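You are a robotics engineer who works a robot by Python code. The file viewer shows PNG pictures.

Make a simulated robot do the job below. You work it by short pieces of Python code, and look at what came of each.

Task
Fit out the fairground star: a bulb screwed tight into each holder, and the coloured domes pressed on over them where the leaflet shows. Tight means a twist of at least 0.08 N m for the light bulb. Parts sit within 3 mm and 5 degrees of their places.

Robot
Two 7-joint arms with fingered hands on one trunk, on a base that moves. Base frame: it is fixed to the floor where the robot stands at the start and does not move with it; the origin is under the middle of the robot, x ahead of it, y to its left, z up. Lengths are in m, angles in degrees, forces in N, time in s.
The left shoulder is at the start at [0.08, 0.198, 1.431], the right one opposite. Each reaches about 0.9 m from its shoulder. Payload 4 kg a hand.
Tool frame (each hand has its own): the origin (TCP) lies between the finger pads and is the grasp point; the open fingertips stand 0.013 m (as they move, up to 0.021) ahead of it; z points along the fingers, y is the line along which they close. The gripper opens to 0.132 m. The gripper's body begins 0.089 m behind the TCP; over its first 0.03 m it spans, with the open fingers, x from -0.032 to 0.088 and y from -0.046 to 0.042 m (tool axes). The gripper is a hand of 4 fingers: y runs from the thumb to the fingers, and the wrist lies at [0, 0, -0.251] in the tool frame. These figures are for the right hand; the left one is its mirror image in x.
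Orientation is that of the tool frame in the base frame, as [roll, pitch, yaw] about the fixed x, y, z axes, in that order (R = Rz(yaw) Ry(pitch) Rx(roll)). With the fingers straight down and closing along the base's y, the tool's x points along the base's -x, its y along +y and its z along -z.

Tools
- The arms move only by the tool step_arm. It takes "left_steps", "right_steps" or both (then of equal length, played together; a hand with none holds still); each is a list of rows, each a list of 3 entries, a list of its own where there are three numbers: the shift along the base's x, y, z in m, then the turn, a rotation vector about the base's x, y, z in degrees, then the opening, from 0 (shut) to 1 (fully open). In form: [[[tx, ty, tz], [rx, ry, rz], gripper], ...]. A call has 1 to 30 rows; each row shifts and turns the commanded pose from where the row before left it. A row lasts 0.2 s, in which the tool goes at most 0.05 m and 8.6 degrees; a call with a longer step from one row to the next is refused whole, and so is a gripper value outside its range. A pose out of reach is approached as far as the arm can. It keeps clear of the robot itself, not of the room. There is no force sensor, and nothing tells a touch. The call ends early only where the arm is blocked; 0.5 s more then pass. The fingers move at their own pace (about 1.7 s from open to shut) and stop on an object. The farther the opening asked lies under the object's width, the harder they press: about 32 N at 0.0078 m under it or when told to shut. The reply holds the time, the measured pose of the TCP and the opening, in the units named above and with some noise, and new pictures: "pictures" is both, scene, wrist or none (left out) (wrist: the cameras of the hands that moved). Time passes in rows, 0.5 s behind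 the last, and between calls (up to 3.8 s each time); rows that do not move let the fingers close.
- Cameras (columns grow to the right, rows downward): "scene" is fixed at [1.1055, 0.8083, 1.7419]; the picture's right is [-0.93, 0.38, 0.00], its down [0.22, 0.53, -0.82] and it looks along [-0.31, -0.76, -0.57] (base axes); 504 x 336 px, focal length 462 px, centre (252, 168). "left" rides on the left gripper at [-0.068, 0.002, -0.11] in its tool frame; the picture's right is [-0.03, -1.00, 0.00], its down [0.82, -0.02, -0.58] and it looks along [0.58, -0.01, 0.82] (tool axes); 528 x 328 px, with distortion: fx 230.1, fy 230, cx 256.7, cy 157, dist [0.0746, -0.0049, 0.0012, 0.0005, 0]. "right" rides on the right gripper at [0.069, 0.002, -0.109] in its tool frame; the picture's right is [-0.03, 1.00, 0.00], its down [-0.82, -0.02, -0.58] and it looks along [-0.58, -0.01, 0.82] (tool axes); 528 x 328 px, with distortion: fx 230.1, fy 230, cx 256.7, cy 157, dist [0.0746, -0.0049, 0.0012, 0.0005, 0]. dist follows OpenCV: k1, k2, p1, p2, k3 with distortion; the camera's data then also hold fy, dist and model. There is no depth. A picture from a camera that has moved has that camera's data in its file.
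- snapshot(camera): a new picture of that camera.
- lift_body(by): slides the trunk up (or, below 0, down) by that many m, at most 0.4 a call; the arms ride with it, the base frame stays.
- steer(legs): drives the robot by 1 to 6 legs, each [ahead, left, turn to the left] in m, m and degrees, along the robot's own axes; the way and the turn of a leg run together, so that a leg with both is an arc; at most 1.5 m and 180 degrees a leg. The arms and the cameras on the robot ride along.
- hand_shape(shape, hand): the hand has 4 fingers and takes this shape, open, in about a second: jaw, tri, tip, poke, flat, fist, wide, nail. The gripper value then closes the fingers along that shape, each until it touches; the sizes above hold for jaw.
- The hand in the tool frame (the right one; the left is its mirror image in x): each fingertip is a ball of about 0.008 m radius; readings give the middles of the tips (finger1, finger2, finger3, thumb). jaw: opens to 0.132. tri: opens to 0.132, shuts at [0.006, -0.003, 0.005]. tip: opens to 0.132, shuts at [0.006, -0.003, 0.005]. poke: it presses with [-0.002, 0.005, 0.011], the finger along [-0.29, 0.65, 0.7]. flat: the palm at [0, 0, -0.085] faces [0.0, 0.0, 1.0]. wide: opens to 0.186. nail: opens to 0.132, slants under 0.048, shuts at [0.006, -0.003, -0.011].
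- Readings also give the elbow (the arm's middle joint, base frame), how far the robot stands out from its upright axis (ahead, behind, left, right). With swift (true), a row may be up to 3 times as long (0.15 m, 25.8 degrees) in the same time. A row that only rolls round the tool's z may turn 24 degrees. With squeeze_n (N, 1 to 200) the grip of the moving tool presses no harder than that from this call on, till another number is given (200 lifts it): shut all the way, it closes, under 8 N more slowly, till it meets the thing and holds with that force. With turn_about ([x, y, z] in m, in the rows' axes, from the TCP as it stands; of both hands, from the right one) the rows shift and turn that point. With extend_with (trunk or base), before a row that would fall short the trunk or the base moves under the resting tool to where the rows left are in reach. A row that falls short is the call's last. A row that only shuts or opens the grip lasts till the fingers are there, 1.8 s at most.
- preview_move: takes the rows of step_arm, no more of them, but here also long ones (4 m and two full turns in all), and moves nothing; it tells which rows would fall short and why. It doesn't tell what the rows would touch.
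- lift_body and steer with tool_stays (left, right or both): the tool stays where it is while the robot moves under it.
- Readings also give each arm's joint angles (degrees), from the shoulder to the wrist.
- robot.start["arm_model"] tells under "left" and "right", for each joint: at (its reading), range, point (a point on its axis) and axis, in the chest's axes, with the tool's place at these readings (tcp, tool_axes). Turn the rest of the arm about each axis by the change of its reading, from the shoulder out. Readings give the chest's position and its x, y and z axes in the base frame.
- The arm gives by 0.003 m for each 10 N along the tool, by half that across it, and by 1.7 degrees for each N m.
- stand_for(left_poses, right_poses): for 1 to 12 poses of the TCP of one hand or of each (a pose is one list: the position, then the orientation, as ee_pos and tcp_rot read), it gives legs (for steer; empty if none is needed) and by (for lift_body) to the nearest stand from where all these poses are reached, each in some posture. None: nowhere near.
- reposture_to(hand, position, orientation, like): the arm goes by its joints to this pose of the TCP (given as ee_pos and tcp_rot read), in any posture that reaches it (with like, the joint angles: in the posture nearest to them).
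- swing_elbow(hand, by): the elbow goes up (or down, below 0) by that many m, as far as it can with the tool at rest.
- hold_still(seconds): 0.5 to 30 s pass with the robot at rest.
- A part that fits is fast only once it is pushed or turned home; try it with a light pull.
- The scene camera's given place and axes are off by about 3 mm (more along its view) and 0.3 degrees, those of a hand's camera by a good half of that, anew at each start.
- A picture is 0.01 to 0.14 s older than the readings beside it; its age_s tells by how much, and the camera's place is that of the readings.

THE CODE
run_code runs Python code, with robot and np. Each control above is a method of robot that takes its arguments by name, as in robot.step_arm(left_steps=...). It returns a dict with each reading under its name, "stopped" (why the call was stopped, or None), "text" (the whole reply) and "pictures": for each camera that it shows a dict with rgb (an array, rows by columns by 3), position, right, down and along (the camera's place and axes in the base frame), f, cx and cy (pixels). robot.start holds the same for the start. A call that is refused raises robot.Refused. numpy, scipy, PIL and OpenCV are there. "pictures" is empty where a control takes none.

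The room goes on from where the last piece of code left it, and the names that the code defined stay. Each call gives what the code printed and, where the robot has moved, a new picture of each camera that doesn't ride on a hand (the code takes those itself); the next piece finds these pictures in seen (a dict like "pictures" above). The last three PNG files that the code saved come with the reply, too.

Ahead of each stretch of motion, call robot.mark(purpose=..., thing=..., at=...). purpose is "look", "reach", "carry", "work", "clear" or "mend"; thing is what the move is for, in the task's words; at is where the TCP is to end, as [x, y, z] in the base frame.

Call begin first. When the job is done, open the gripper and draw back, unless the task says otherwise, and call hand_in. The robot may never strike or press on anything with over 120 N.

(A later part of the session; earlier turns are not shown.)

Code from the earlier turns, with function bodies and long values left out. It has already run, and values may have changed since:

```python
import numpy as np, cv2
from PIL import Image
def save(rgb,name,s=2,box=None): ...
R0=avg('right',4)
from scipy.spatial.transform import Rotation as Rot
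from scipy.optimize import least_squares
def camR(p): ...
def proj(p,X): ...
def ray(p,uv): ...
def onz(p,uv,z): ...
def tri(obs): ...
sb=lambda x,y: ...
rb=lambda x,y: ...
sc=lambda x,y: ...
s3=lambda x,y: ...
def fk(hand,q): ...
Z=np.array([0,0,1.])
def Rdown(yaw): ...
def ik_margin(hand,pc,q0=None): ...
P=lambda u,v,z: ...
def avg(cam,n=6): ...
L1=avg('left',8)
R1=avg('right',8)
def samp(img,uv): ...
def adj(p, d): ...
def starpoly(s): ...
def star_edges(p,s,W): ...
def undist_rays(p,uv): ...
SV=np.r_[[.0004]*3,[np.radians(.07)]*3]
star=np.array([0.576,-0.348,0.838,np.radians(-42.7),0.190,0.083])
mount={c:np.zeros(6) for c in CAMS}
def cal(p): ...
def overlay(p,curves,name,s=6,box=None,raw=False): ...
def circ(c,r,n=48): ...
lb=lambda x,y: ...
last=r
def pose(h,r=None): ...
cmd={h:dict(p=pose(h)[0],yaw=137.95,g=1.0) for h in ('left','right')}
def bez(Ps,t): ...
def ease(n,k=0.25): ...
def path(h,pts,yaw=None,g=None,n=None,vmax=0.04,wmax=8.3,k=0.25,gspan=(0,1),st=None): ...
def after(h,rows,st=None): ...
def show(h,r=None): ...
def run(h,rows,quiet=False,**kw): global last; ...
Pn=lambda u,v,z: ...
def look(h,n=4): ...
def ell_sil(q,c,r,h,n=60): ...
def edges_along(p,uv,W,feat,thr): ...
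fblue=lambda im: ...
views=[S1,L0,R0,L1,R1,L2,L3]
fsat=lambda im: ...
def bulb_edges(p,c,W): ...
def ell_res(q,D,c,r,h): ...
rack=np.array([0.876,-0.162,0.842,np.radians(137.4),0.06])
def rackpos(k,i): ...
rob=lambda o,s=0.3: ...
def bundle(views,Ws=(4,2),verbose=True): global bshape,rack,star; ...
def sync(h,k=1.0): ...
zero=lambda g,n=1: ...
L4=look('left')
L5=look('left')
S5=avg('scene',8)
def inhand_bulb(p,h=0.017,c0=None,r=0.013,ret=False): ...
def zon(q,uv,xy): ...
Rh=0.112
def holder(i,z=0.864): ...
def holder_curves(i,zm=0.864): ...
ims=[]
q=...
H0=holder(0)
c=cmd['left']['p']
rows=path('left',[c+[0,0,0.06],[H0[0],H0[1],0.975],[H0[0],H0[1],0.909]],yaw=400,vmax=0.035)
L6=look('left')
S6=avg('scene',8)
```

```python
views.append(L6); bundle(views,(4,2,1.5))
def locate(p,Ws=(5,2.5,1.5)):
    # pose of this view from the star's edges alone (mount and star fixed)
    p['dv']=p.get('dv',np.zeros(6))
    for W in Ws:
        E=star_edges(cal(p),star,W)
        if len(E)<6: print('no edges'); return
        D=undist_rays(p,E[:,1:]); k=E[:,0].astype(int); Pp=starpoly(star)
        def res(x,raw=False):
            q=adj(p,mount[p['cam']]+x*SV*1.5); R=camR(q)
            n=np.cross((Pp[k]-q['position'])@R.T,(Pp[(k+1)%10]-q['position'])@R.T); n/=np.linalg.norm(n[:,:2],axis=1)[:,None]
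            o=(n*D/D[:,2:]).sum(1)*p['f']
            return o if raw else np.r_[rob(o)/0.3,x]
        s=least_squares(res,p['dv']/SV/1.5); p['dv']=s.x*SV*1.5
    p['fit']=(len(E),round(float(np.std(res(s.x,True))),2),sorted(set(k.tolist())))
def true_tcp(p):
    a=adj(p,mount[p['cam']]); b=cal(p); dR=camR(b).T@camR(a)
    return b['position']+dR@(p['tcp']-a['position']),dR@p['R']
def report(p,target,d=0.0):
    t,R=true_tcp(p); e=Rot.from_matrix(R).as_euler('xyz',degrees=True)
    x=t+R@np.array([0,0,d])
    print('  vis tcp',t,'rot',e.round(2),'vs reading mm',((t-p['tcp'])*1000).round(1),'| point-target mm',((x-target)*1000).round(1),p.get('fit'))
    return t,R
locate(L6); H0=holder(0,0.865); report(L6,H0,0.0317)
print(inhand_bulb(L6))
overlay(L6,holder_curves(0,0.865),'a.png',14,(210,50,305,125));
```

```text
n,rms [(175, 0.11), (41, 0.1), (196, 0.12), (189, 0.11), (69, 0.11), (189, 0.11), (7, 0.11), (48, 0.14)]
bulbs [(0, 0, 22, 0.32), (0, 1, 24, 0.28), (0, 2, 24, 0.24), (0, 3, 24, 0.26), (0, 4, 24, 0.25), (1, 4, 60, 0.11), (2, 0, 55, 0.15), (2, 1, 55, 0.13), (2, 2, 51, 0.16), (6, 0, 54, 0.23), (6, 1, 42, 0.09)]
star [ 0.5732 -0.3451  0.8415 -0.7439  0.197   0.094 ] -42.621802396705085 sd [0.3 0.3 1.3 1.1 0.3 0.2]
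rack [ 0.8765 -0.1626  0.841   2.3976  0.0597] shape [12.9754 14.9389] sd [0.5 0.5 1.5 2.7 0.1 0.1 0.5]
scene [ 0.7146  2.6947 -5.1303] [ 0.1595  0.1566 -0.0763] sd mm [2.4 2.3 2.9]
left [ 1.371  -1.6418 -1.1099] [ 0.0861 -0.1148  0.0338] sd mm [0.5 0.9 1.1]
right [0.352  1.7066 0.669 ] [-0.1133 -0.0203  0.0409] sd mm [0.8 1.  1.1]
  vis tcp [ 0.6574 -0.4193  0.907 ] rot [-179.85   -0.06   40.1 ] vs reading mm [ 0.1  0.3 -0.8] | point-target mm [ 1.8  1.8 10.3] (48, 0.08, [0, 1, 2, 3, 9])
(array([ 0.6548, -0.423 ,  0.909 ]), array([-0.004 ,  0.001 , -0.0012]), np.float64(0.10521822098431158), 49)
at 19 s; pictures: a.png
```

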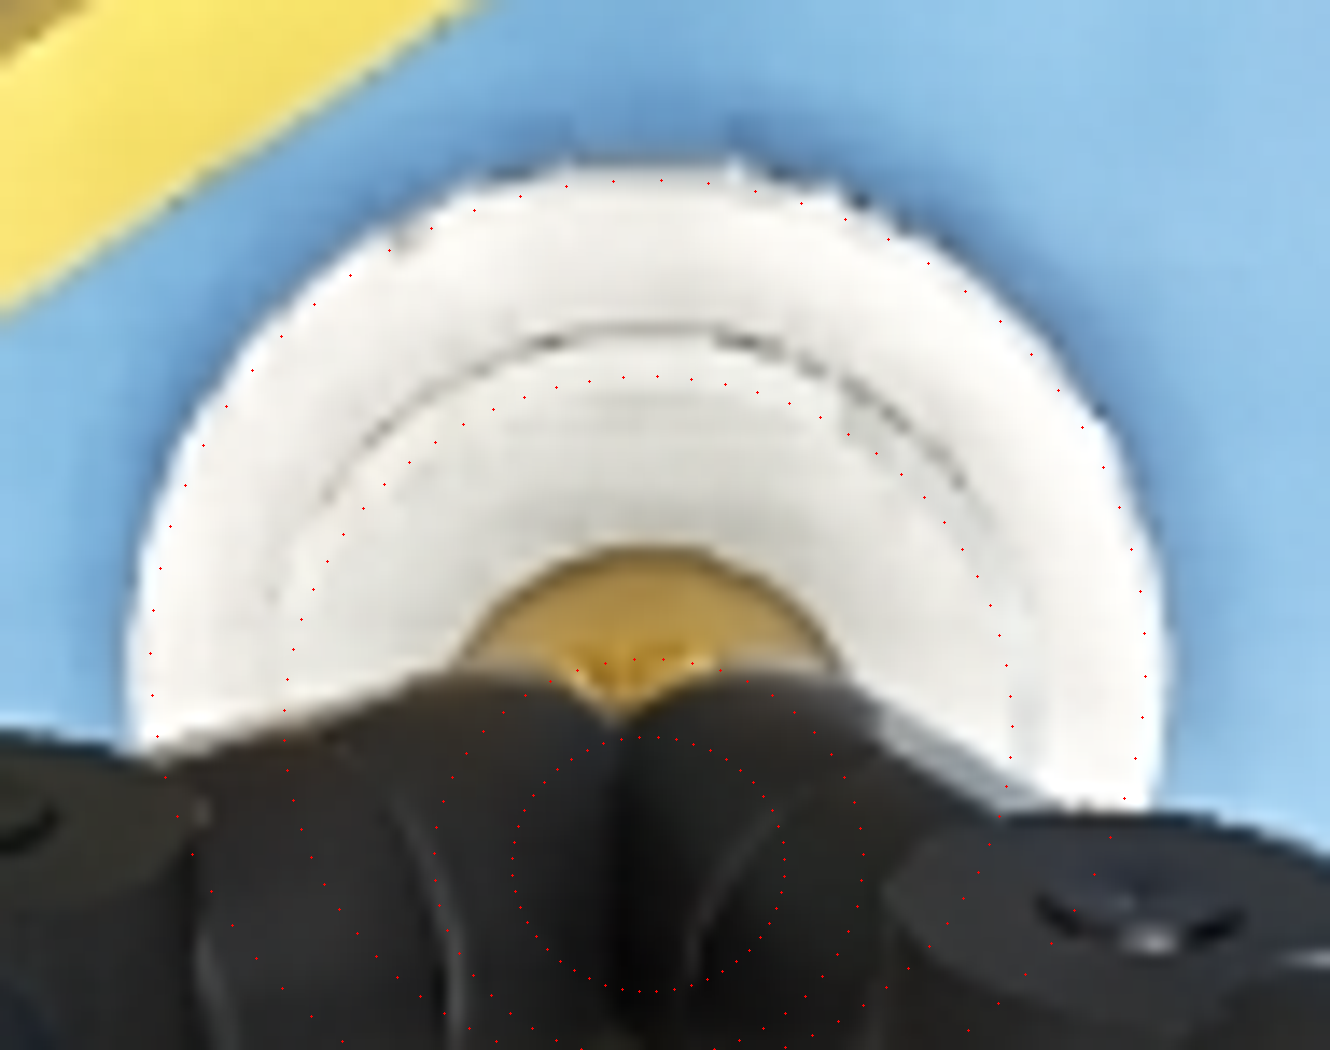

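```python
def vsync(h,p,k=1.0):
    t,R=true_tcp(p); cmd[h]['p']=cmd[h]['p']+k*(t-cmd[h]['p'])
vsync('left',L6)
rows=path('left',[[H0[0],H0[1],0.903],[H0[0],H0[1],0.901],[H0[0],H0[1],0.8925]],yaw=404,n=5,k=0.4)
run('left',rows)
def bulb_px(p):
    q=cal(p); F=p['rgb'][...,2]; col=F[:,252:257].mean(1); seg=col[150:185]; j=np.argmin(np.diff(seg)); g=-np.diff(seg); w=np.clip(g-0.4*g[j],0,None); w[abs(np.arange(len(g))-j)>2]=0
    return round(float(150+1+(np.arange(len(g))*w).sum()/w.sum()),2)
def check(tgt,name=None):
    p=look('left'); locate(p); t,R=report(p,tgt,0.0317); print('  vis-cmd mm',((t-cmd['left']['p'])*1000).round(2),'yaw-cmd %.2f'%((Rot.from_matrix(R).as_euler('xyz',degrees=True)[2]-cmd['left']['yaw']+180)%360-180),'bulb edge px',bulb_px(p))
    if name: save(p['rgb'],name,6,(150,60,360,220))
    return p
print(bulb_px(L5),bulb_px(L6))
L7=check(H0,'a.png')
```

```text
t 20.6 stopped None | pos [ 0.6542 -0.4243  0.8958] err mm [-1.4 -3.3  3.3] rot [179.7, -0.2, 43.9] yaw cmd 44.0 w 0.0
  q [-27.9, 29.1, -2.5, 69.3, 140.1, 117.7, 164.3] chest [0.2912, -0.0496, 1.4341] 
  tips [[-0.018, 0.0054, 0.0042], [0.0182, 0.0051, 0.0046], [0.0179, -0.0053, 0.0054], [-0.0191, -0.0051, 0.0049]]
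167.99 168.0
  vis tcp [ 0.6543 -0.4235  0.8967] rot [179.79  -0.31  43.89] vs reading mm [0.1 0.8 0.9] | point-target mm [-1.1 -2.5  0. ] (59, 0.09, [0, 1, 2, 3, 9])
  vis-cmd mm [-1.32 -2.52  4.21] yaw-cmd -0.11 bulb edge px 168.52
at 21 s; pictures: scene, a.png
```

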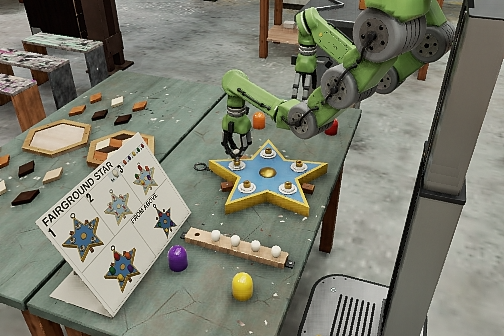

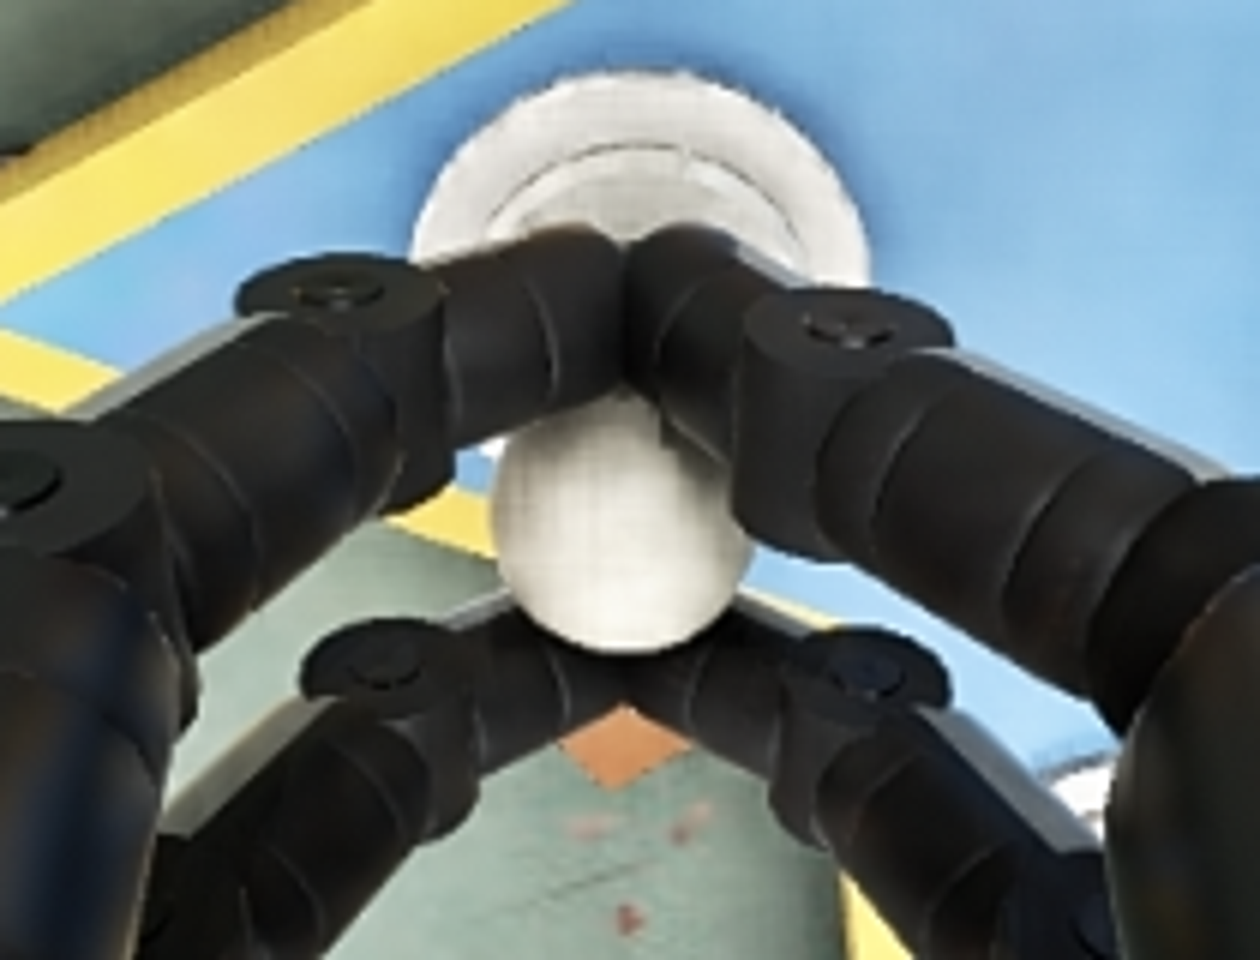

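```python
robot.mark(purpose='mend',thing='first bulb',at=[float(H0[0]),float(H0[1]),0.897])
rows=[[[0,0,0.003],[0,0,0],0.0],[[0.0003,0.0007,0.002],[0,0,0],0.0],[[0.0007,0.0014,0.0],[0,0,0],0.0]]
run('left',rows)
L8=check(H0,'a.png')
```

```text
t 21.7 stopped None | pos [ 0.6555 -0.4196  0.8993] err mm [-1.1 -0.7  1.8] rot [179.8, -0.2, 43.9] yaw cmd 44.0 w 0.0
  q [-27.7, 28.2, -1.8, 70.6, 139.2, 119.5, 163.0] chest [0.2914, -0.0499, 1.434] 
  tips [[-0.018, 0.0054, 0.0042], [0.0182, 0.0051, 0.0046], [0.0179, -0.0053, 0.0054], [-0.0184, -0.0034, 0.0047]]
  vis tcp [ 0.656  -0.4187  0.8997] rot [179.86  -0.27  43.85] vs reading mm [0.5 0.9 0.4] | point-target mm [0.5 2.3 3. ] (62, 0.08, [0, 1, 2, 3, 9])
  vis-cmd mm [-0.64  0.16  2.22] yaw-cmd -0.15 bulb edge px 168.05
at 22 s; pictures: scene, a.png
```

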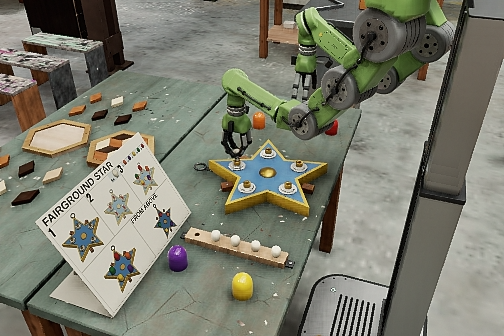

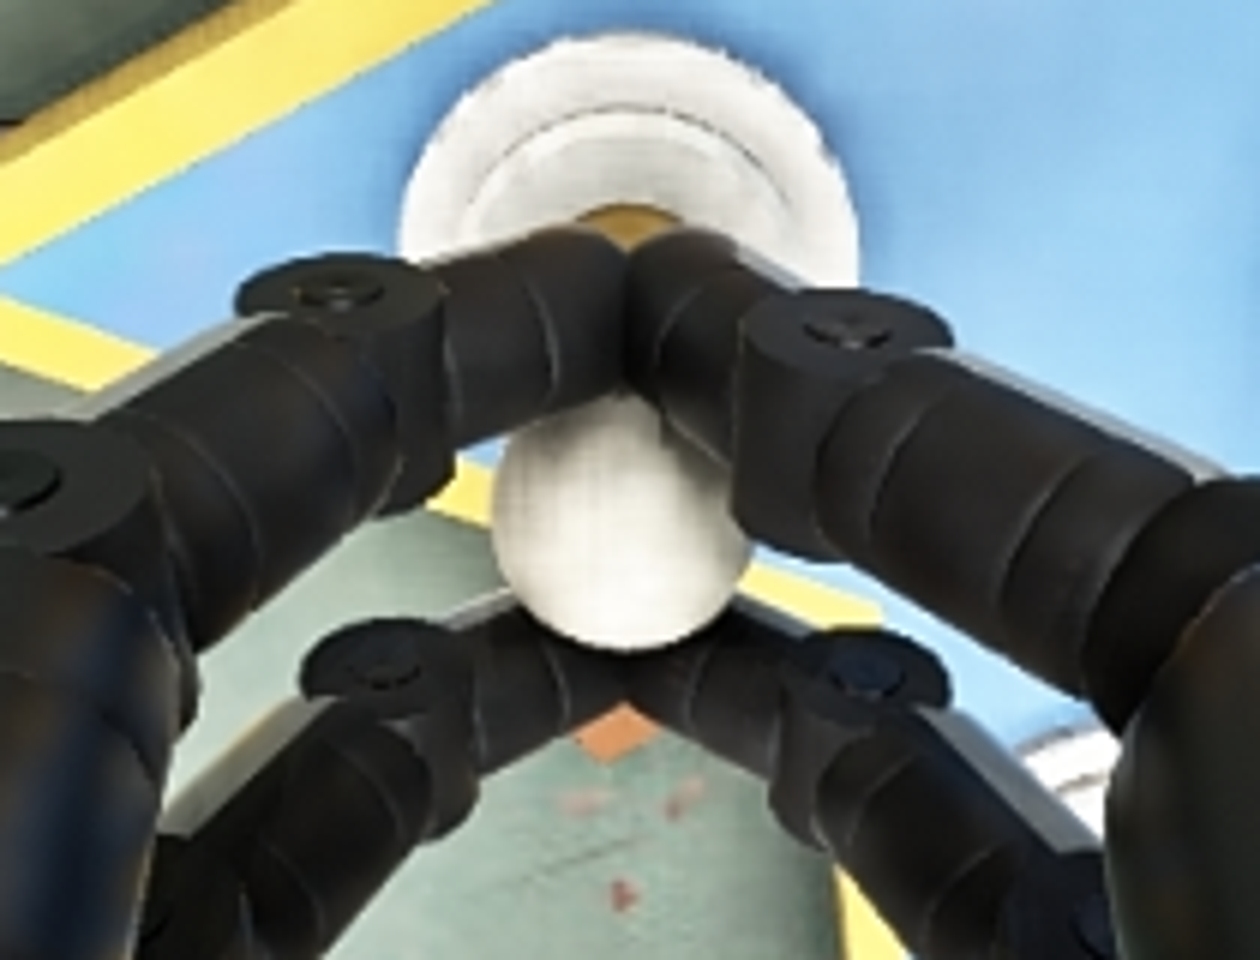

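```python
L9=check(H0)
print(L8['position'],L9['position'])
print(cal(L8)['position'],cal(L9)['position'])
print(np.abs(L9['rgb']-L8['rgb']).mean(), robot.snapshot(camera='left').keys())
```

```text
vis tcp [ 0.656  -0.4187  0.8997] rot [179.87  -0.27  43.85] vs reading mm [0.5 0.9 0.4] | point-target mm [0.5 2.3 3. ] (62, 0.09, [0, 1, 2, 3, 9])
  vis-cmd mm [-0.64  0.16  2.21] yaw-cmd -0.15 bulb edge px 168.05
[ 0.6067 -0.4696  1.0096] [ 0.6067 -0.4696  1.0096]
[ 0.6048 -0.4693  1.0099] [ 0.6048 -0.4693  1.0099]
2.0647995 dict_keys(['stopped', 'text', 'taken', 'pictures'])
at 22 s; pictures: none, as the robot has not moved
```

```python
robot.mark(purpose='carry',thing='first bulb',at=[float(H0[0]),float(H0[1]),0.893])
rows=[[[-0.0002,-0.001,-0.0005],[0,0,0],0.0],[[-0.0002,-0.001,-0.0010],[0,0,0],0.0]]
run('left',rows)
L10=check(H0)
```

```text
t 22.6 stopped None | pos [ 0.6551 -0.4225  0.897 ] err mm [-1.1 -1.6  1. ] rot [179.8, -0.2, 43.9] yaw cmd 44.0 w 0.0
  q [-27.8, 28.9, -2.2, 69.7, 139.8, 118.4, 163.7] chest [0.2914, -0.0502, 1.434] 
  tips [[-0.018, 0.0054, 0.0042], [0.0182, 0.0051, 0.0046], [0.0179, -0.0053, 0.0054], [-0.0187, -0.0035, 0.0049]]
  vis tcp [ 0.6565 -0.4221  0.8981] rot [179.71  -0.35  43.92] vs reading mm [1.4 0.4 1.1] | point-target mm [ 1.1 -1.1  1.4] (60, 0.09, [0, 1, 2, 3, 9])
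  vis-cmd mm [ 0.23 -1.22  2.15] yaw-cmd -0.08 bulb edge px 168.0
at 23 s; pictures: scene
```

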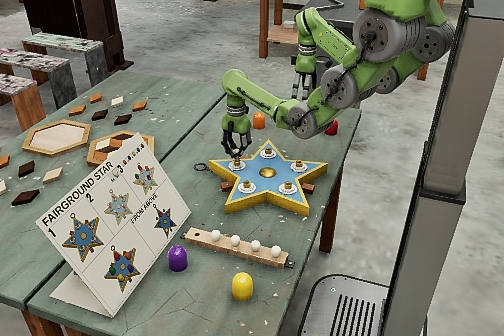

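```python
def hold(s):
    global last
    last=robot.hold_still(seconds=s); return last
hold(0.5); show('left'); L11=check(H0)
hold(0.5); show('left'); L12=check(H0)
```

```text
t 23.1 stopped None | pos [ 0.6551 -0.4223  0.8969] err mm [-1.1 -1.4  0.9] rot [179.8, -0.2, 43.9] yaw cmd 44.0 w 0.0
  q [-27.8, 28.9, -2.2, 69.7, 139.8, 118.4, 163.7] chest [0.2914, -0.0501, 1.434] 
  tips [[-0.018, 0.0054, 0.0042], [0.0182, 0.0051, 0.0046], [0.0179, -0.0053, 0.0054], [-0.0187, -0.0035, 0.0049]]
  vis tcp [ 0.6564 -0.4219  0.898 ] rot [179.73  -0.35  43.91] vs reading mm [1.3 0.4 1.1] | point-target mm [ 1.  -0.9  1.3] (60, 0.09, [0, 1, 2, 3, 9])
  vis-cmd mm [ 0.14 -1.    1.98] yaw-cmd -0.09 bulb edge px 168.0
t 23.6 stopped None | pos [ 0.6551 -0.4223  0.8969] err mm [-1.1 -1.4  0.9] rot [179.8, -0.2, 43.9] yaw cmd 44.0 w 0.0
  q [-27.8, 28.9, -2.2, 69.7, 139.8, 118.4, 163.7] chest [0.2914, -0.0501, 1.434] 
  tips [[-0.018, 0.0054, 0.0042], [0.0182, 0.0051, 0.0046], [0.0179, -0.0053, 0.0054], [-0.0187, -0.0035, 0.0049]]
  vis tcp [ 0.6564 -0.4219  0.898 ] rot [179.73  -0.35  43.92] vs reading mm [1.3 0.4 1.1] | point-target mm [ 1.  -0.9  1.3] (60, 0.08, [0, 1, 2, 3, 9])
  vis-cmd mm [ 0.15 -1.    1.98] yaw-cmd -0.08 bulb edge px 168.0
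at 24 s; pictures: scene
```

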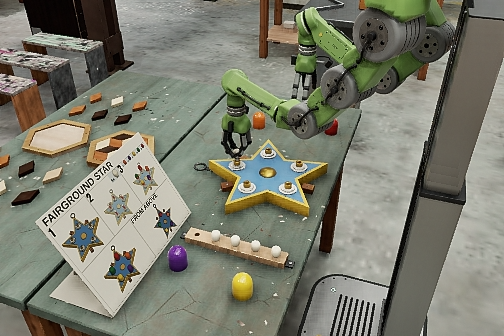

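```python
rows=[[[-0.0005,0.0005,-0.0005],[0,0,0],0.0],[[0,0,-0.0015],[0,0,0],0.0],[[0,0,-0.0015],[0,0,0],0.0],[[0,0,-0.001],[0,0,0],0.0]]
run('left',rows)
L13=check(H0,'a.png')
S7=avg('scene',8); save(S7['rgb'],'b.png',20,(215,130,260,175))
```

```text
t 24.8 stopped None | pos [ 0.6554 -0.4205  0.8934] err mm [-0.3 -0.1  1.9] rot [179.8, -0.2, 43.9] yaw cmd 44.0 w 0.0
  q [-27.8, 28.8, -2.5, 69.3, 140.3, 117.4, 164.3] chest [0.2917, -0.0495, 1.434] 
  tips [[-0.018, 0.0054, 0.0042], [0.0182, 0.0051, 0.0046], [0.0179, -0.0053, 0.0054], [-0.0187, -0.0035, 0.0049]]
  vis tcp [ 0.6563 -0.4213  0.8929] rot [179.7   -0.17  43.82] vs reading mm [ 0.9 -0.8 -0.5] | point-target mm [ 0.8 -0.3 -3.8] (59, 0.08, [0, 1, 2, 3, 9])
  vis-cmd mm [ 0.52 -0.88  1.4 ] yaw-cmd -0.18 bulb edge px 168.46
at 25 s; pictures: scene, a.png, b.png
```

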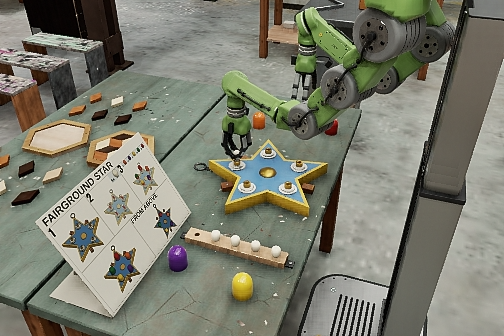

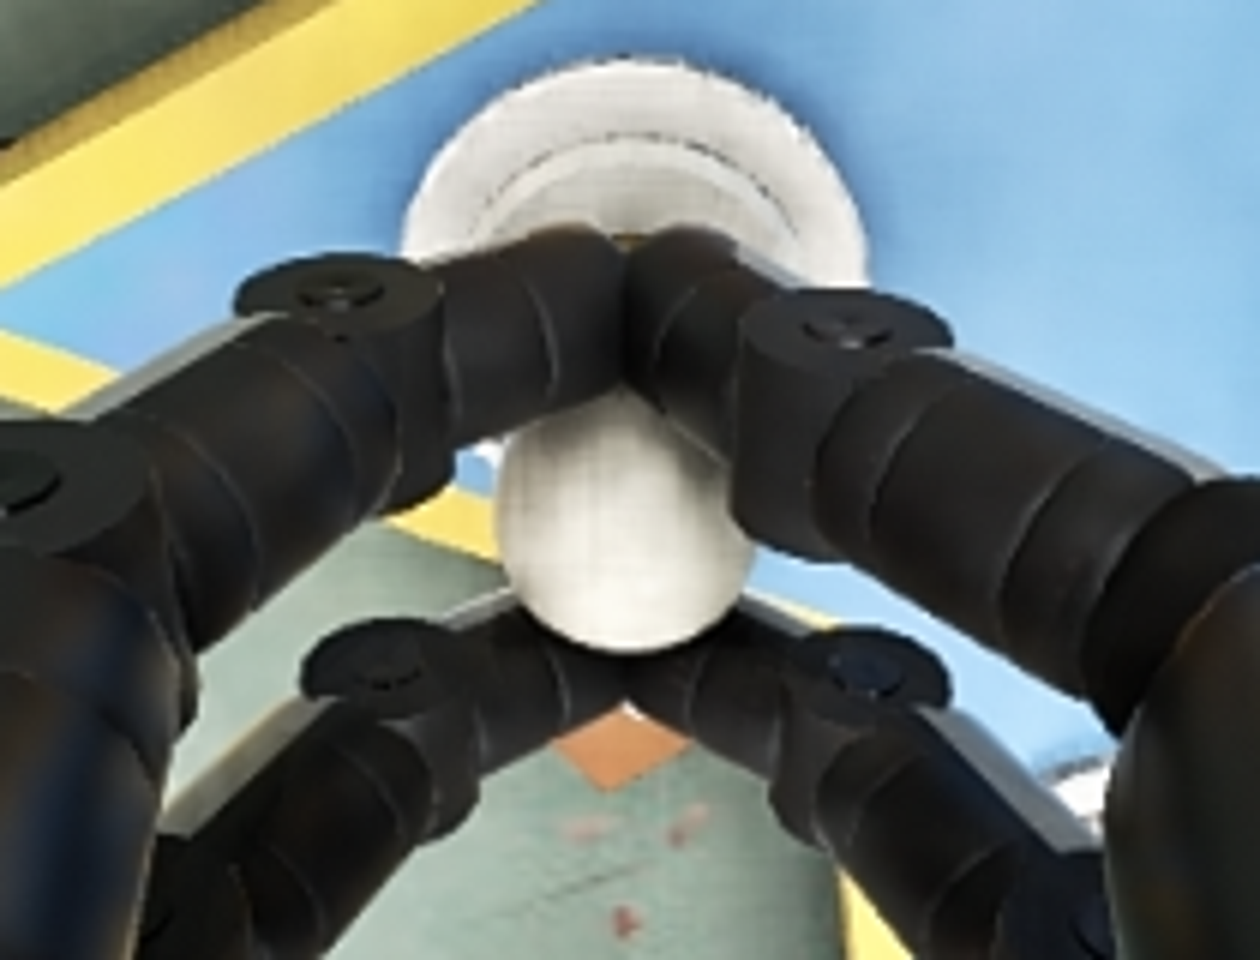

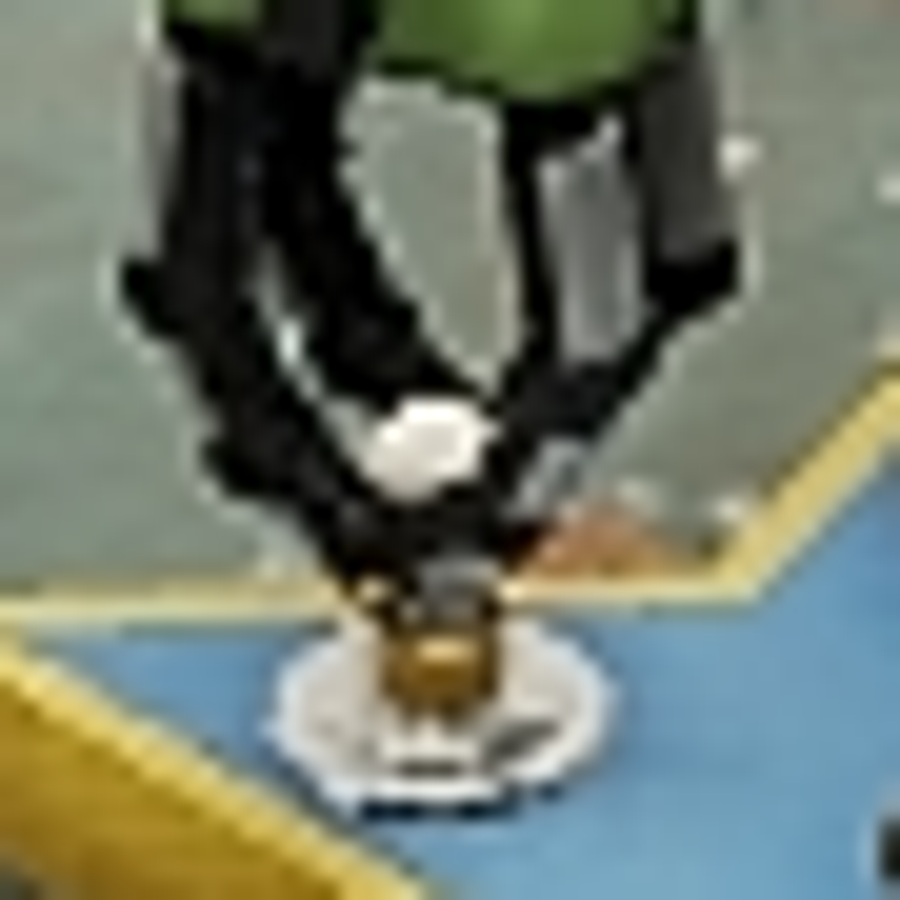

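```python
rows=[[[-0.0003,0.0001,-0.001],[0,0,0],0.0],[[0,0,-0.001],[0,0,0],0.0],[[0,0,-0.001],[0,0,0],0.0]]
run('left',rows)
L14=check(H0,'a.png')
```

```text
t 25.9 stopped None | pos [ 0.6553 -0.4208  0.8914] err mm [-0.1 -0.5  2.9] rot [179.7, -0.2, 43.9] yaw cmd 44.0 w 0.0
  q [-27.8, 29.0, -2.7, 68.9, 140.6, 116.7, 164.7] chest [0.2915, -0.0522, 1.4329] 
  tips [[-0.018, 0.0054, 0.0042], [0.0182, 0.0051, 0.0046], [0.0179, -0.0053, 0.0054], [-0.0187, -0.0035, 0.0049]]
  vis tcp [ 0.6564 -0.4208  0.8919] rot [179.66  -0.28  43.82] vs reading mm [ 1.1 -0.   0.5] | point-target mm [ 1.   0.1 -4.8] (58, 0.08, [0, 1, 2, 3, 9])
  vis-cmd mm [ 0.98 -0.55  3.43] yaw-cmd -0.18 bulb edge px 170.86
at 26 s; pictures: scene, a.png
```

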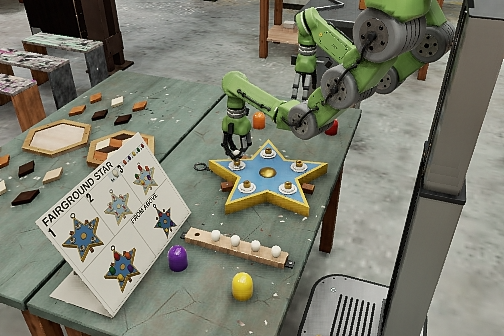

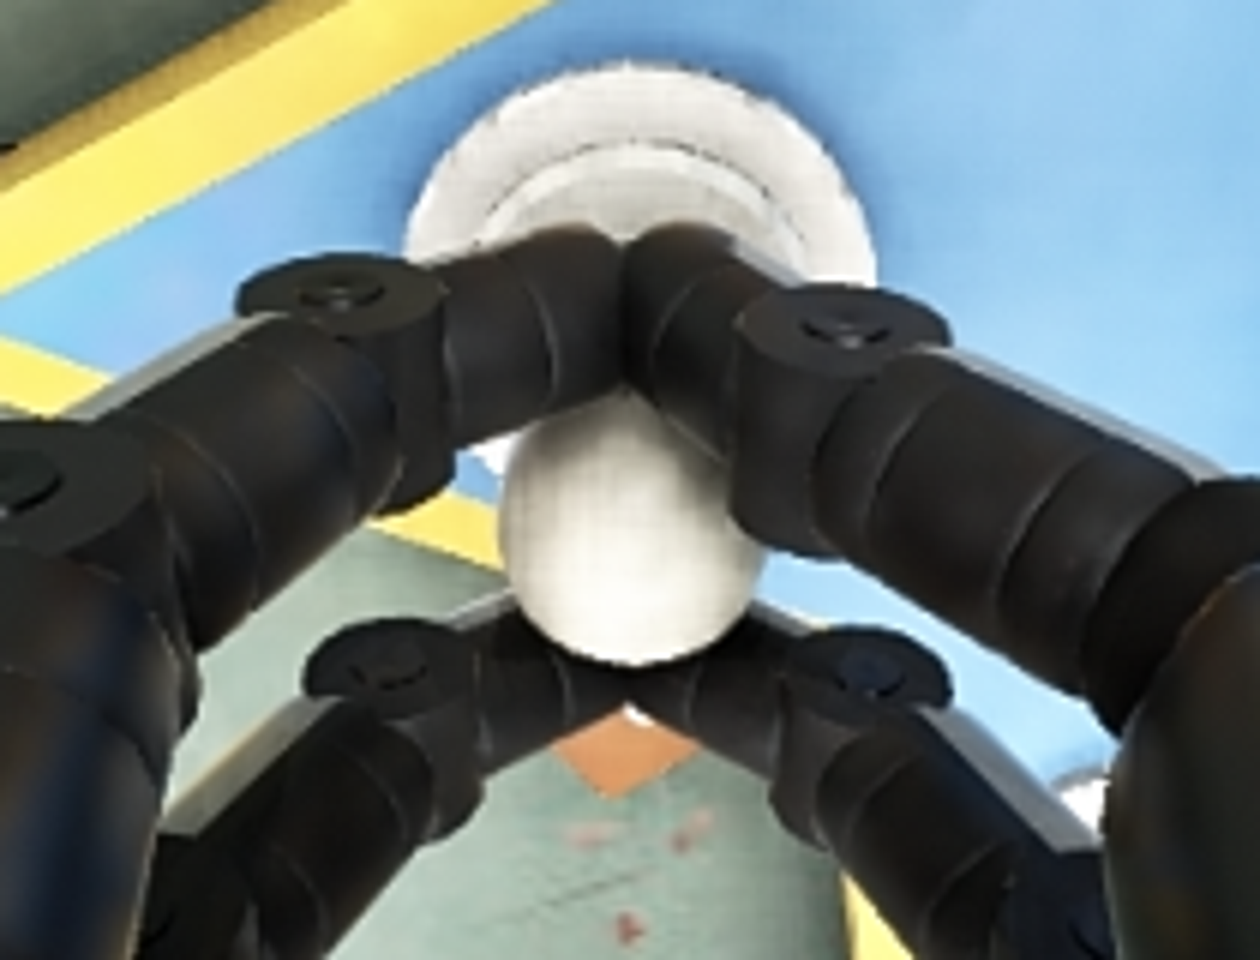

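```python
def bulb_axis(p,Hc,r=0.0132,h=0.017,c0=None,allround=False):
    q=cal(p); t,R=true_tcp(p); c=t+R@np.array([0,0,0.003]) if c0 is None else np.array(c0)
    o=q['position']; fw=np.r_[(Hc-o)[:2],0]; fw/=np.linalg.norm(fw); lat=np.cross(Z,fw)
    x=np.array([(c-Hc)@lat,c[2],r])
    C=lambda x:np.r_[(Hc+lat*x[0])[:2],x[1]]
    for W in (5,2.5,1.5):
        uv=proj(q,ell_sil(q,C(x),x[2],h,120)); cen=uv.mean(0)
        e=edges_along(p,uv,W,fblue,25); e=e[e[:,1]>cen[1]-(3 if not allround else 12)]
        D=undist_rays(p,e)
        s=least_squares(lambda x:np.r_[rob(ell_res(q,D,C(x),x[2],h),0.2),(x[2]-r)/0.0002*0.5],x,x_scale=1e-3); x=s.x
    return 'bulb: side %.1f mm, z %.4f, r %.2f, n %d'%(x[0]*1000,x[1],x[2]*1000,len(e)),x
for p in (L7,L12,L13,L14): print(bulb_axis(p,H0)[0])
S8=avg('scene',8); save(S8['rgb'],'b.png',20,(215,130,260,175))
```

```text
bulb: side -1.3 mm, z 0.8896, r 13.45, n 40
bulb: side -1.6 mm, z 0.8916, r 13.43, n 42
bulb: side 0.2 mm, z 0.8896, r 13.33, n 41
bulb: side -0.0 mm, z 0.8893, r 13.31, n 45
at 26 s; pictures: b.png
```

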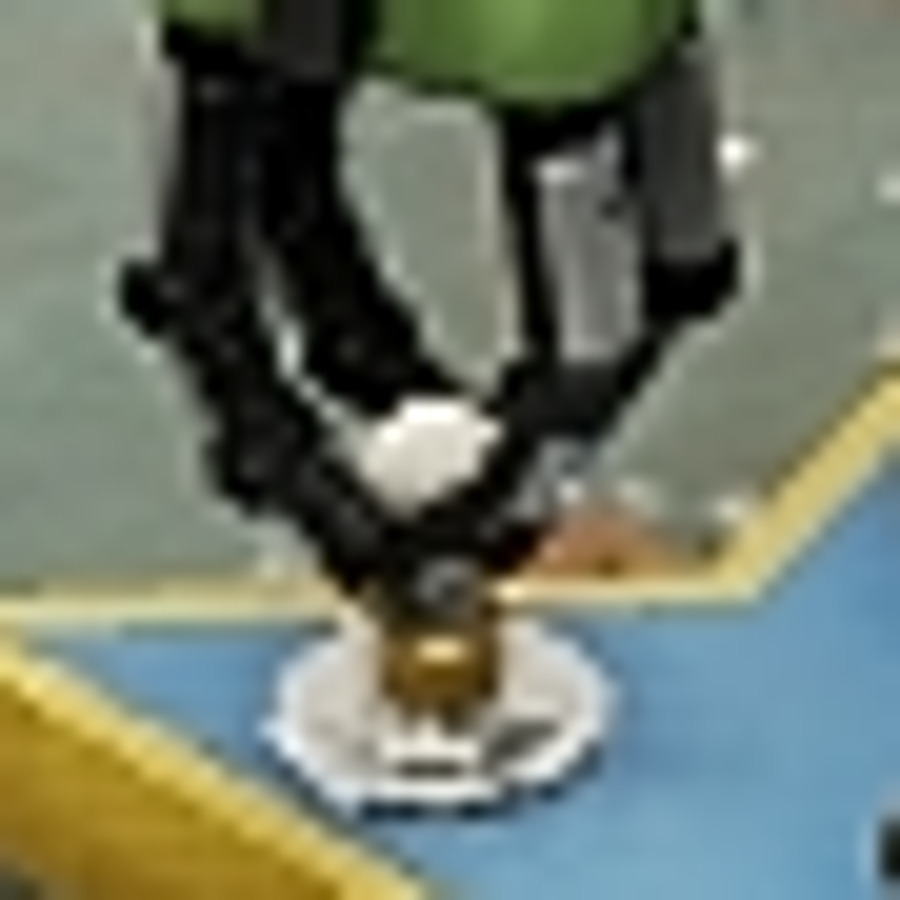

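```python
robot.mark(purpose='work',thing='first bulb',at=[float(H0[0]),float(H0[1]),0.888])
def roll_rows(deg,dz,g,wmax=22,k=0.15):
    n=1
    while np.diff(ease(n,k)).max()*abs(deg)>wmax: n+=1
    return [[[0.,0.,float(dz*d)],[0.,0.,float(deg*d)],float(g)] for d in np.diff(ease(n,k))]
rows=roll_rows(-170,-0.0006,0.0)
try: run('left',rows)
except robot.Refused as e:
    print('refused',e); run('left',rows,swift=True)
L15=check(H0); print(bulb_axis(L15,H0)[0]); save(L15['rgb'],'a.png',2.5)
```

```text
t 28.0 stopped None | pos [ 0.6539 -0.4201  0.89  ] err mm [-1.5  0.2  2.1] rot [179.8, 0.0, -126.2] yaw cmd -126.0 w 0.0
  q [-27.7, 25.3, 5.7, 63.9, 141.0, 116.8, -5.7] chest [0.2905, -0.0509, 1.4289] 
  tips [[-0.018, 0.0054, 0.0042], [0.0182, 0.0051, 0.0046], [0.0179, -0.0053, 0.0054], [-0.0187, -0.0035, 0.0049]]
  vis tcp [ 0.6546 -0.4205  0.8907] rot [ 179.84   -0.02 -126.09] vs reading mm [ 0.7 -0.4  0.7] | point-target mm [-1.1  0.5 -6. ] (42, 0.1, [0, 6, 7, 9])
  vis-cmd mm [-0.8  -0.22  2.76] yaw-cmd -0.09 bulb edge px 169.18
bulb: side 0.1 mm, z 0.8882, r 13.33, n 39
at 28 s; pictures: scene, a.png
```

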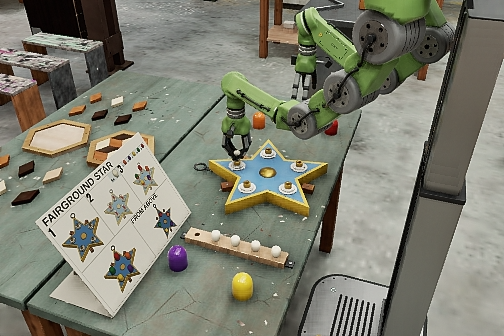

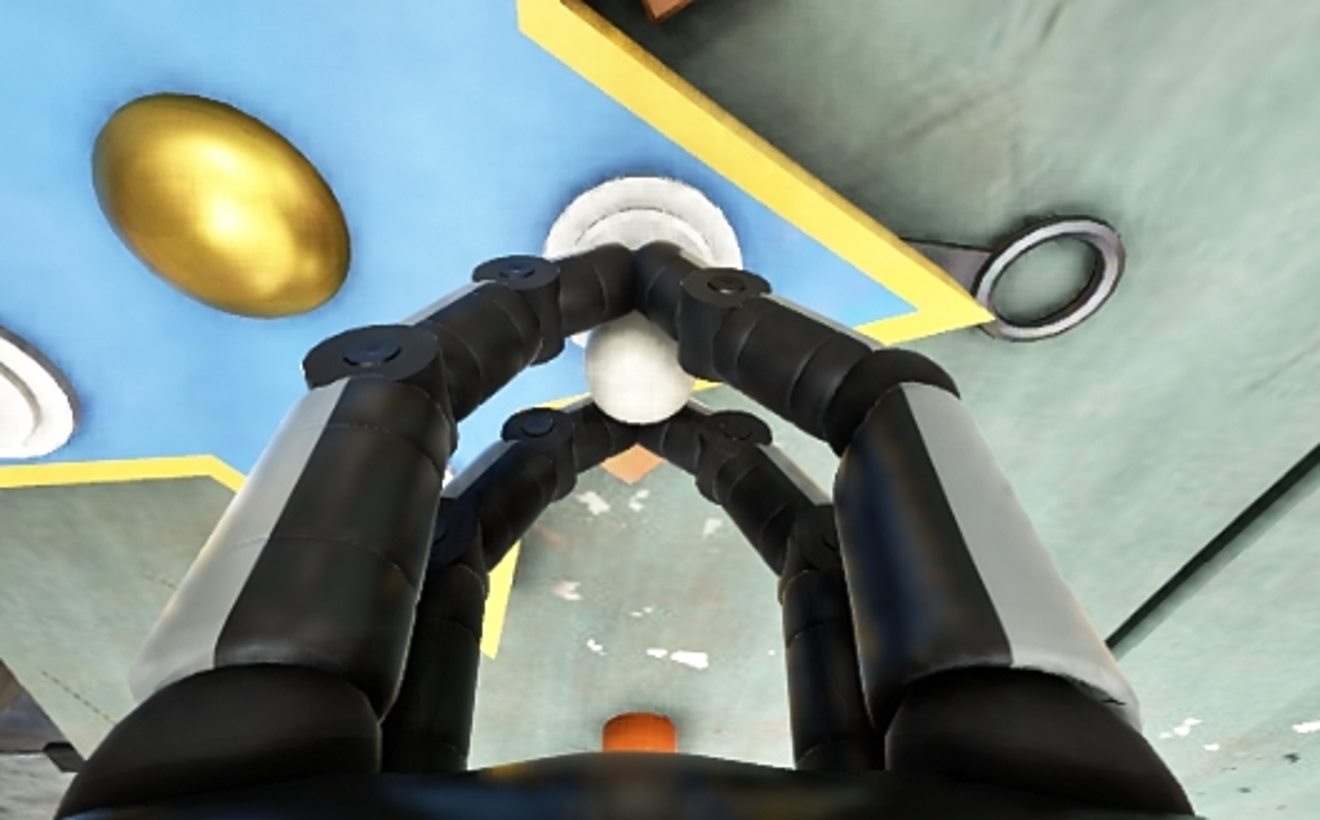

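```python
run('left',roll_rows(-158,-0.0010,0.0))
L16=check(H0); print(bulb_axis(L16,H0)[0]); save(L16['rgb'],'a.png',2.5)
```

```text
t 30.2 stopped None | pos [ 0.6546 -0.4202  0.8888] err mm [-0.8  0.1  1.9] rot [-179.8, -0.4, 75.8] yaw cmd 76.0 w 0.0
  q [-27.8, 20.8, 16.3, 56.8, 141.6, 115.4, -162.8] chest [0.2915, -0.0505, 1.4266] 
  tips [[-0.018, 0.0054, 0.0042], [0.0182, 0.0051, 0.0046], [0.0179, -0.0053, 0.0054], [-0.0187, -0.0035, 0.0049]]
  vis tcp [ 0.656  -0.4206  0.8893] rot [-179.82   -0.39   75.7 ] vs reading mm [ 1.4 -0.4  0.5] | point-target mm [ 0.3  0.6 -7.4] (97, 0.08, [0, 1, 2, 4, 5, 6, 7, 8, 9])
  vis-cmd mm [ 0.56 -0.37  2.4 ] yaw-cmd -0.30 bulb edge px 170.0
bulb: side 0.2 mm, z 0.8871, r 13.32, n 41
at 30 s; pictures: scene, a.png
```

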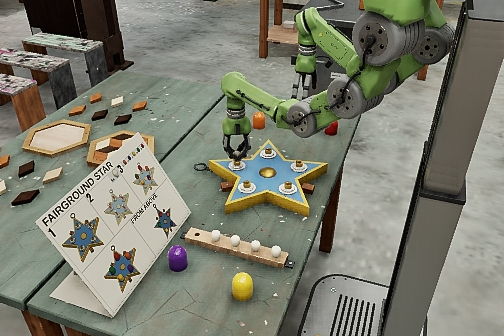

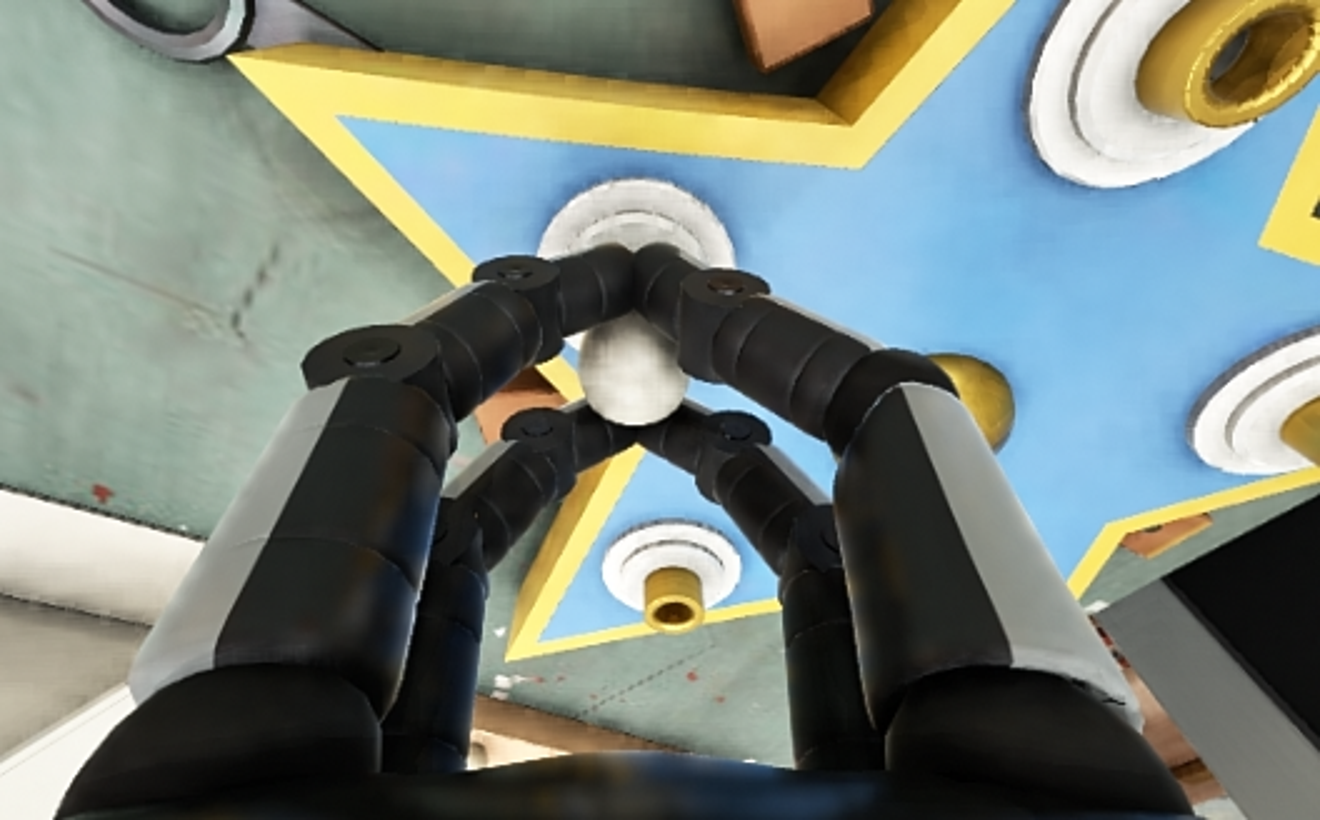

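```python
GO=0.18
run('left',zero(GO)+roll_rows(326,0.0012,GO,wmax=23.5,k=0.1))
L17=check(H0); print(bulb_axis(L17,H0,allround=True)[0]); save(L17['rgb'],'a.png',6,(150,60,360,220))
```

```text
t 34.6 stopped None | pos [ 0.6544 -0.4201  0.8898] err mm [-1.   0.2  1.7] rot [-179.9, -0.3, 42.3] yaw cmd 42.0 w 0.0232
  q [-27.8, 27.2, 1.6, 67.2, 139.9, 118.3, 162.0] chest [0.2911, -0.051, 1.4266] 
  tips [[-0.0186, 0.02, 0.0048], [0.0178, 0.0202, 0.0045], [0.0177, -0.0204, 0.0053], [-0.0192, -0.02, 0.0047]]
  vis tcp [ 0.6556 -0.4205  0.8906] rot [-179.93   -0.36   42.18] vs reading mm [ 1.2 -0.4  0.8] | point-target mm [ 0.1  0.7 -6.1] (67, 0.09, [0, 1, 2, 3, 9])
  vis-cmd mm [ 0.13 -0.2   2.45] yaw-cmd 0.18 bulb edge px 171.0
bulb: side 0.5 mm, z 0.8869, r 13.37, n 50
at 35 s; pictures: scene, a.png
```

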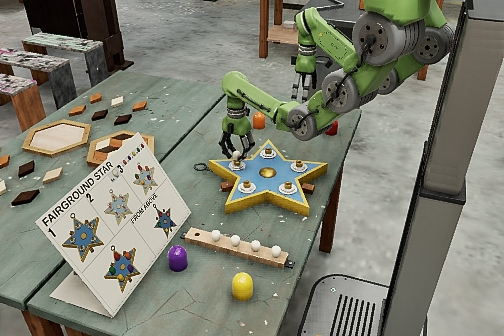

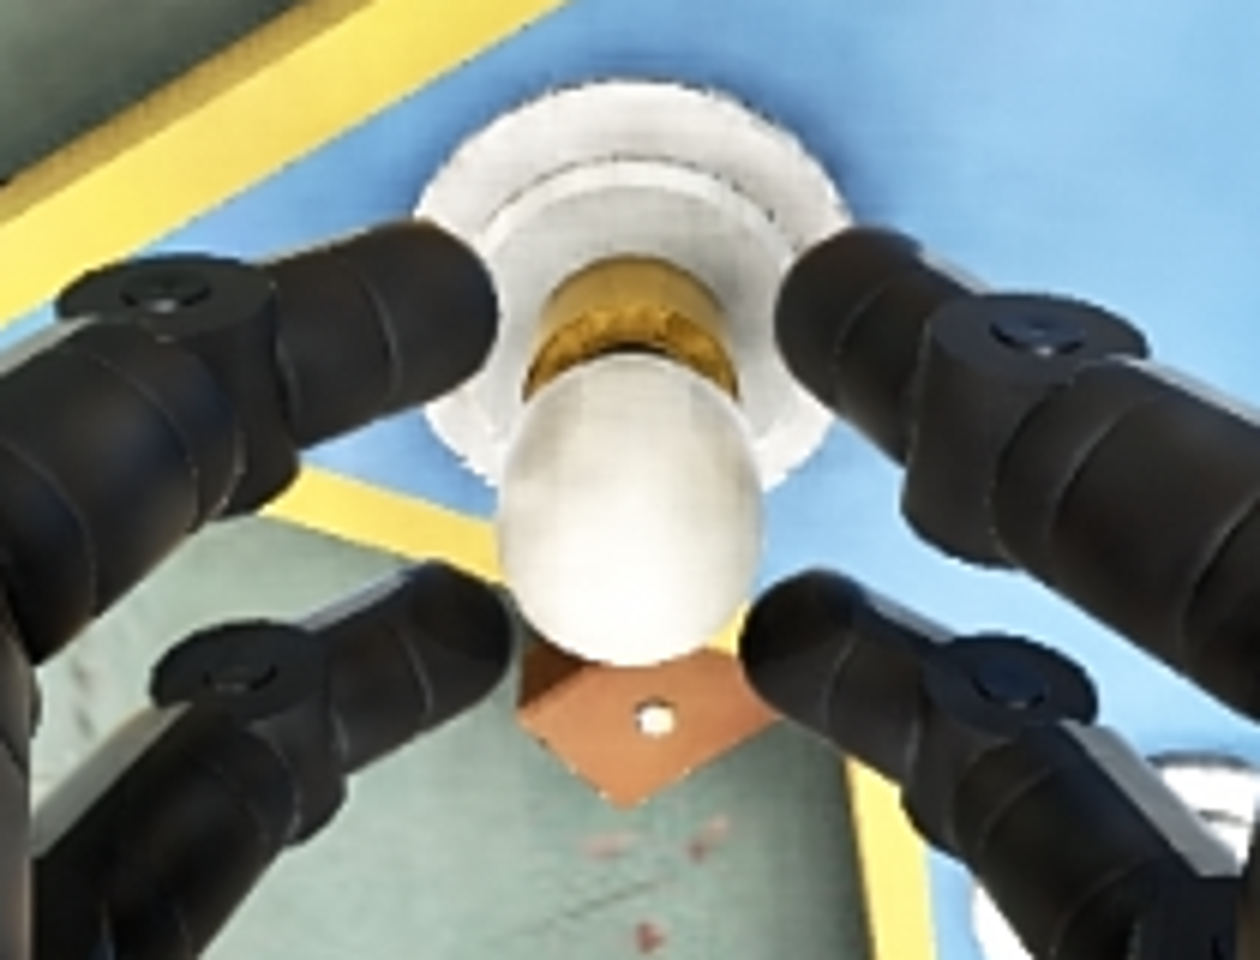

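```python
views+= [L12,L15,L16,L17]; bundle(views,(2,1.5),verbose=False)
H0=holder(0,0.865)
for p in (L7,L12,L13,L14,L15,L16,L17):
    locate(p); report(p,H0,0.0317); print('     ',bulb_axis(p,H0)[0])
q=cal(L17); x=bulb_axis(L17,H0)[1]
overlay(L17,[ell_sil(q,np.r_[H0[:2],x[1]],0.0132,0.017)]+holder_curves(0,0.865),'a.png',12,(210,70,305,180));
```

```text
star [ 0.5725 -0.3449  0.8414 -0.7448  0.197   0.0941] -42.67404547816697 sd [0.2 0.3 1.3 1.  0.3 0.1]
rack [ 0.8764 -0.1626  0.8409  2.3971  0.0598] shape [12.9851 14.9049] sd [0.5 0.4 1.4 2.5 0.1 0.1 0.5]
scene [ 0.4641  2.7589 -5.5334] [ 0.1594  0.1908 -0.0391] sd mm [2.4 2.3 2.9]
left [ 1.34   -1.2537 -1.3086] [ 0.096  -0.1439  0.0839] sd mm [0.3 0.8 1.1]
right [0.5065 0.887  0.5355] [-0.1296 -0.0467  0.0835] sd mm [0.7 1.  1.1]
  vis tcp [ 0.6535 -0.4234  0.8963] rot [179.83  -0.25  43.91] vs reading mm [-0.7  0.9  0.5] | point-target mm [-1.2 -2.6 -0.4] (59, 0.1, [0, 1, 2, 3, 9])
      bulb: side -1.4 mm, z 0.8895, r 13.44, n 40
  vis tcp [ 0.6556 -0.4218  0.8975] rot [179.77  -0.29  43.95] vs reading mm [0.5 0.5 0.6] | point-target mm [ 0.9 -1.   0.8] (60, 0.09, [0, 1, 2, 3, 9])
      bulb: side -1.6 mm, z 0.8916, r 13.43, n 42
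  vis tcp [ 0.6554 -0.4212  0.8924] rot [179.74  -0.11  43.85] vs reading mm [ 0.  -0.7 -1. ] | point-target mm [ 0.7 -0.5 -4.3] (59, 0.09, [0, 1, 2, 3, 9])
      bulb: side 0.1 mm, z 0.8896, r 13.33, n 41
  vis tcp [ 0.6555 -0.4208  0.8915] rot [179.69  -0.23  43.84] vs reading mm [0.2 0.  0.1] | point-target mm [ 0.9  0.  -5.2] (58, 0.08, [0, 1, 2, 3, 9])
      bulb: side -0.1 mm, z 0.8892, r 13.34, n 44
  vis tcp [ 0.6541 -0.4202  0.8902] rot [ 179.81   -0.01 -126.12] vs reading mm [ 0.2 -0.1  0.2] | point-target mm [-0.9  0.6 -6.5] (42, 0.1, [0, 6, 7, 9])
      bulb: side 0.1 mm, z 0.8882, r 13.33, n 39
  vis tcp [ 0.6551 -0.4206  0.8888] rot [-179.82   -0.4    75.71] vs reading mm [ 0.5 -0.4 -0. ] | point-target mm [ 0.2  0.4 -7.9] (97, 0.08, [0, 1, 2, 4, 5, 6, 7, 8, 9])
      bulb: side 0.1 mm, z 0.8869, r 13.31, n 41
  vis tcp [ 0.6547 -0.4204  0.8901] rot [-179.89   -0.32   42.21] vs reading mm [ 0.3 -0.3  0.3] | point-target mm [-0.1  0.6 -6.6] (67, 0.09, [0, 1, 2, 3, 9])
      bulb: side 0.5 mm, z 0.8869, r 13.39, n 48
at 35 s; pictures: a.png
```

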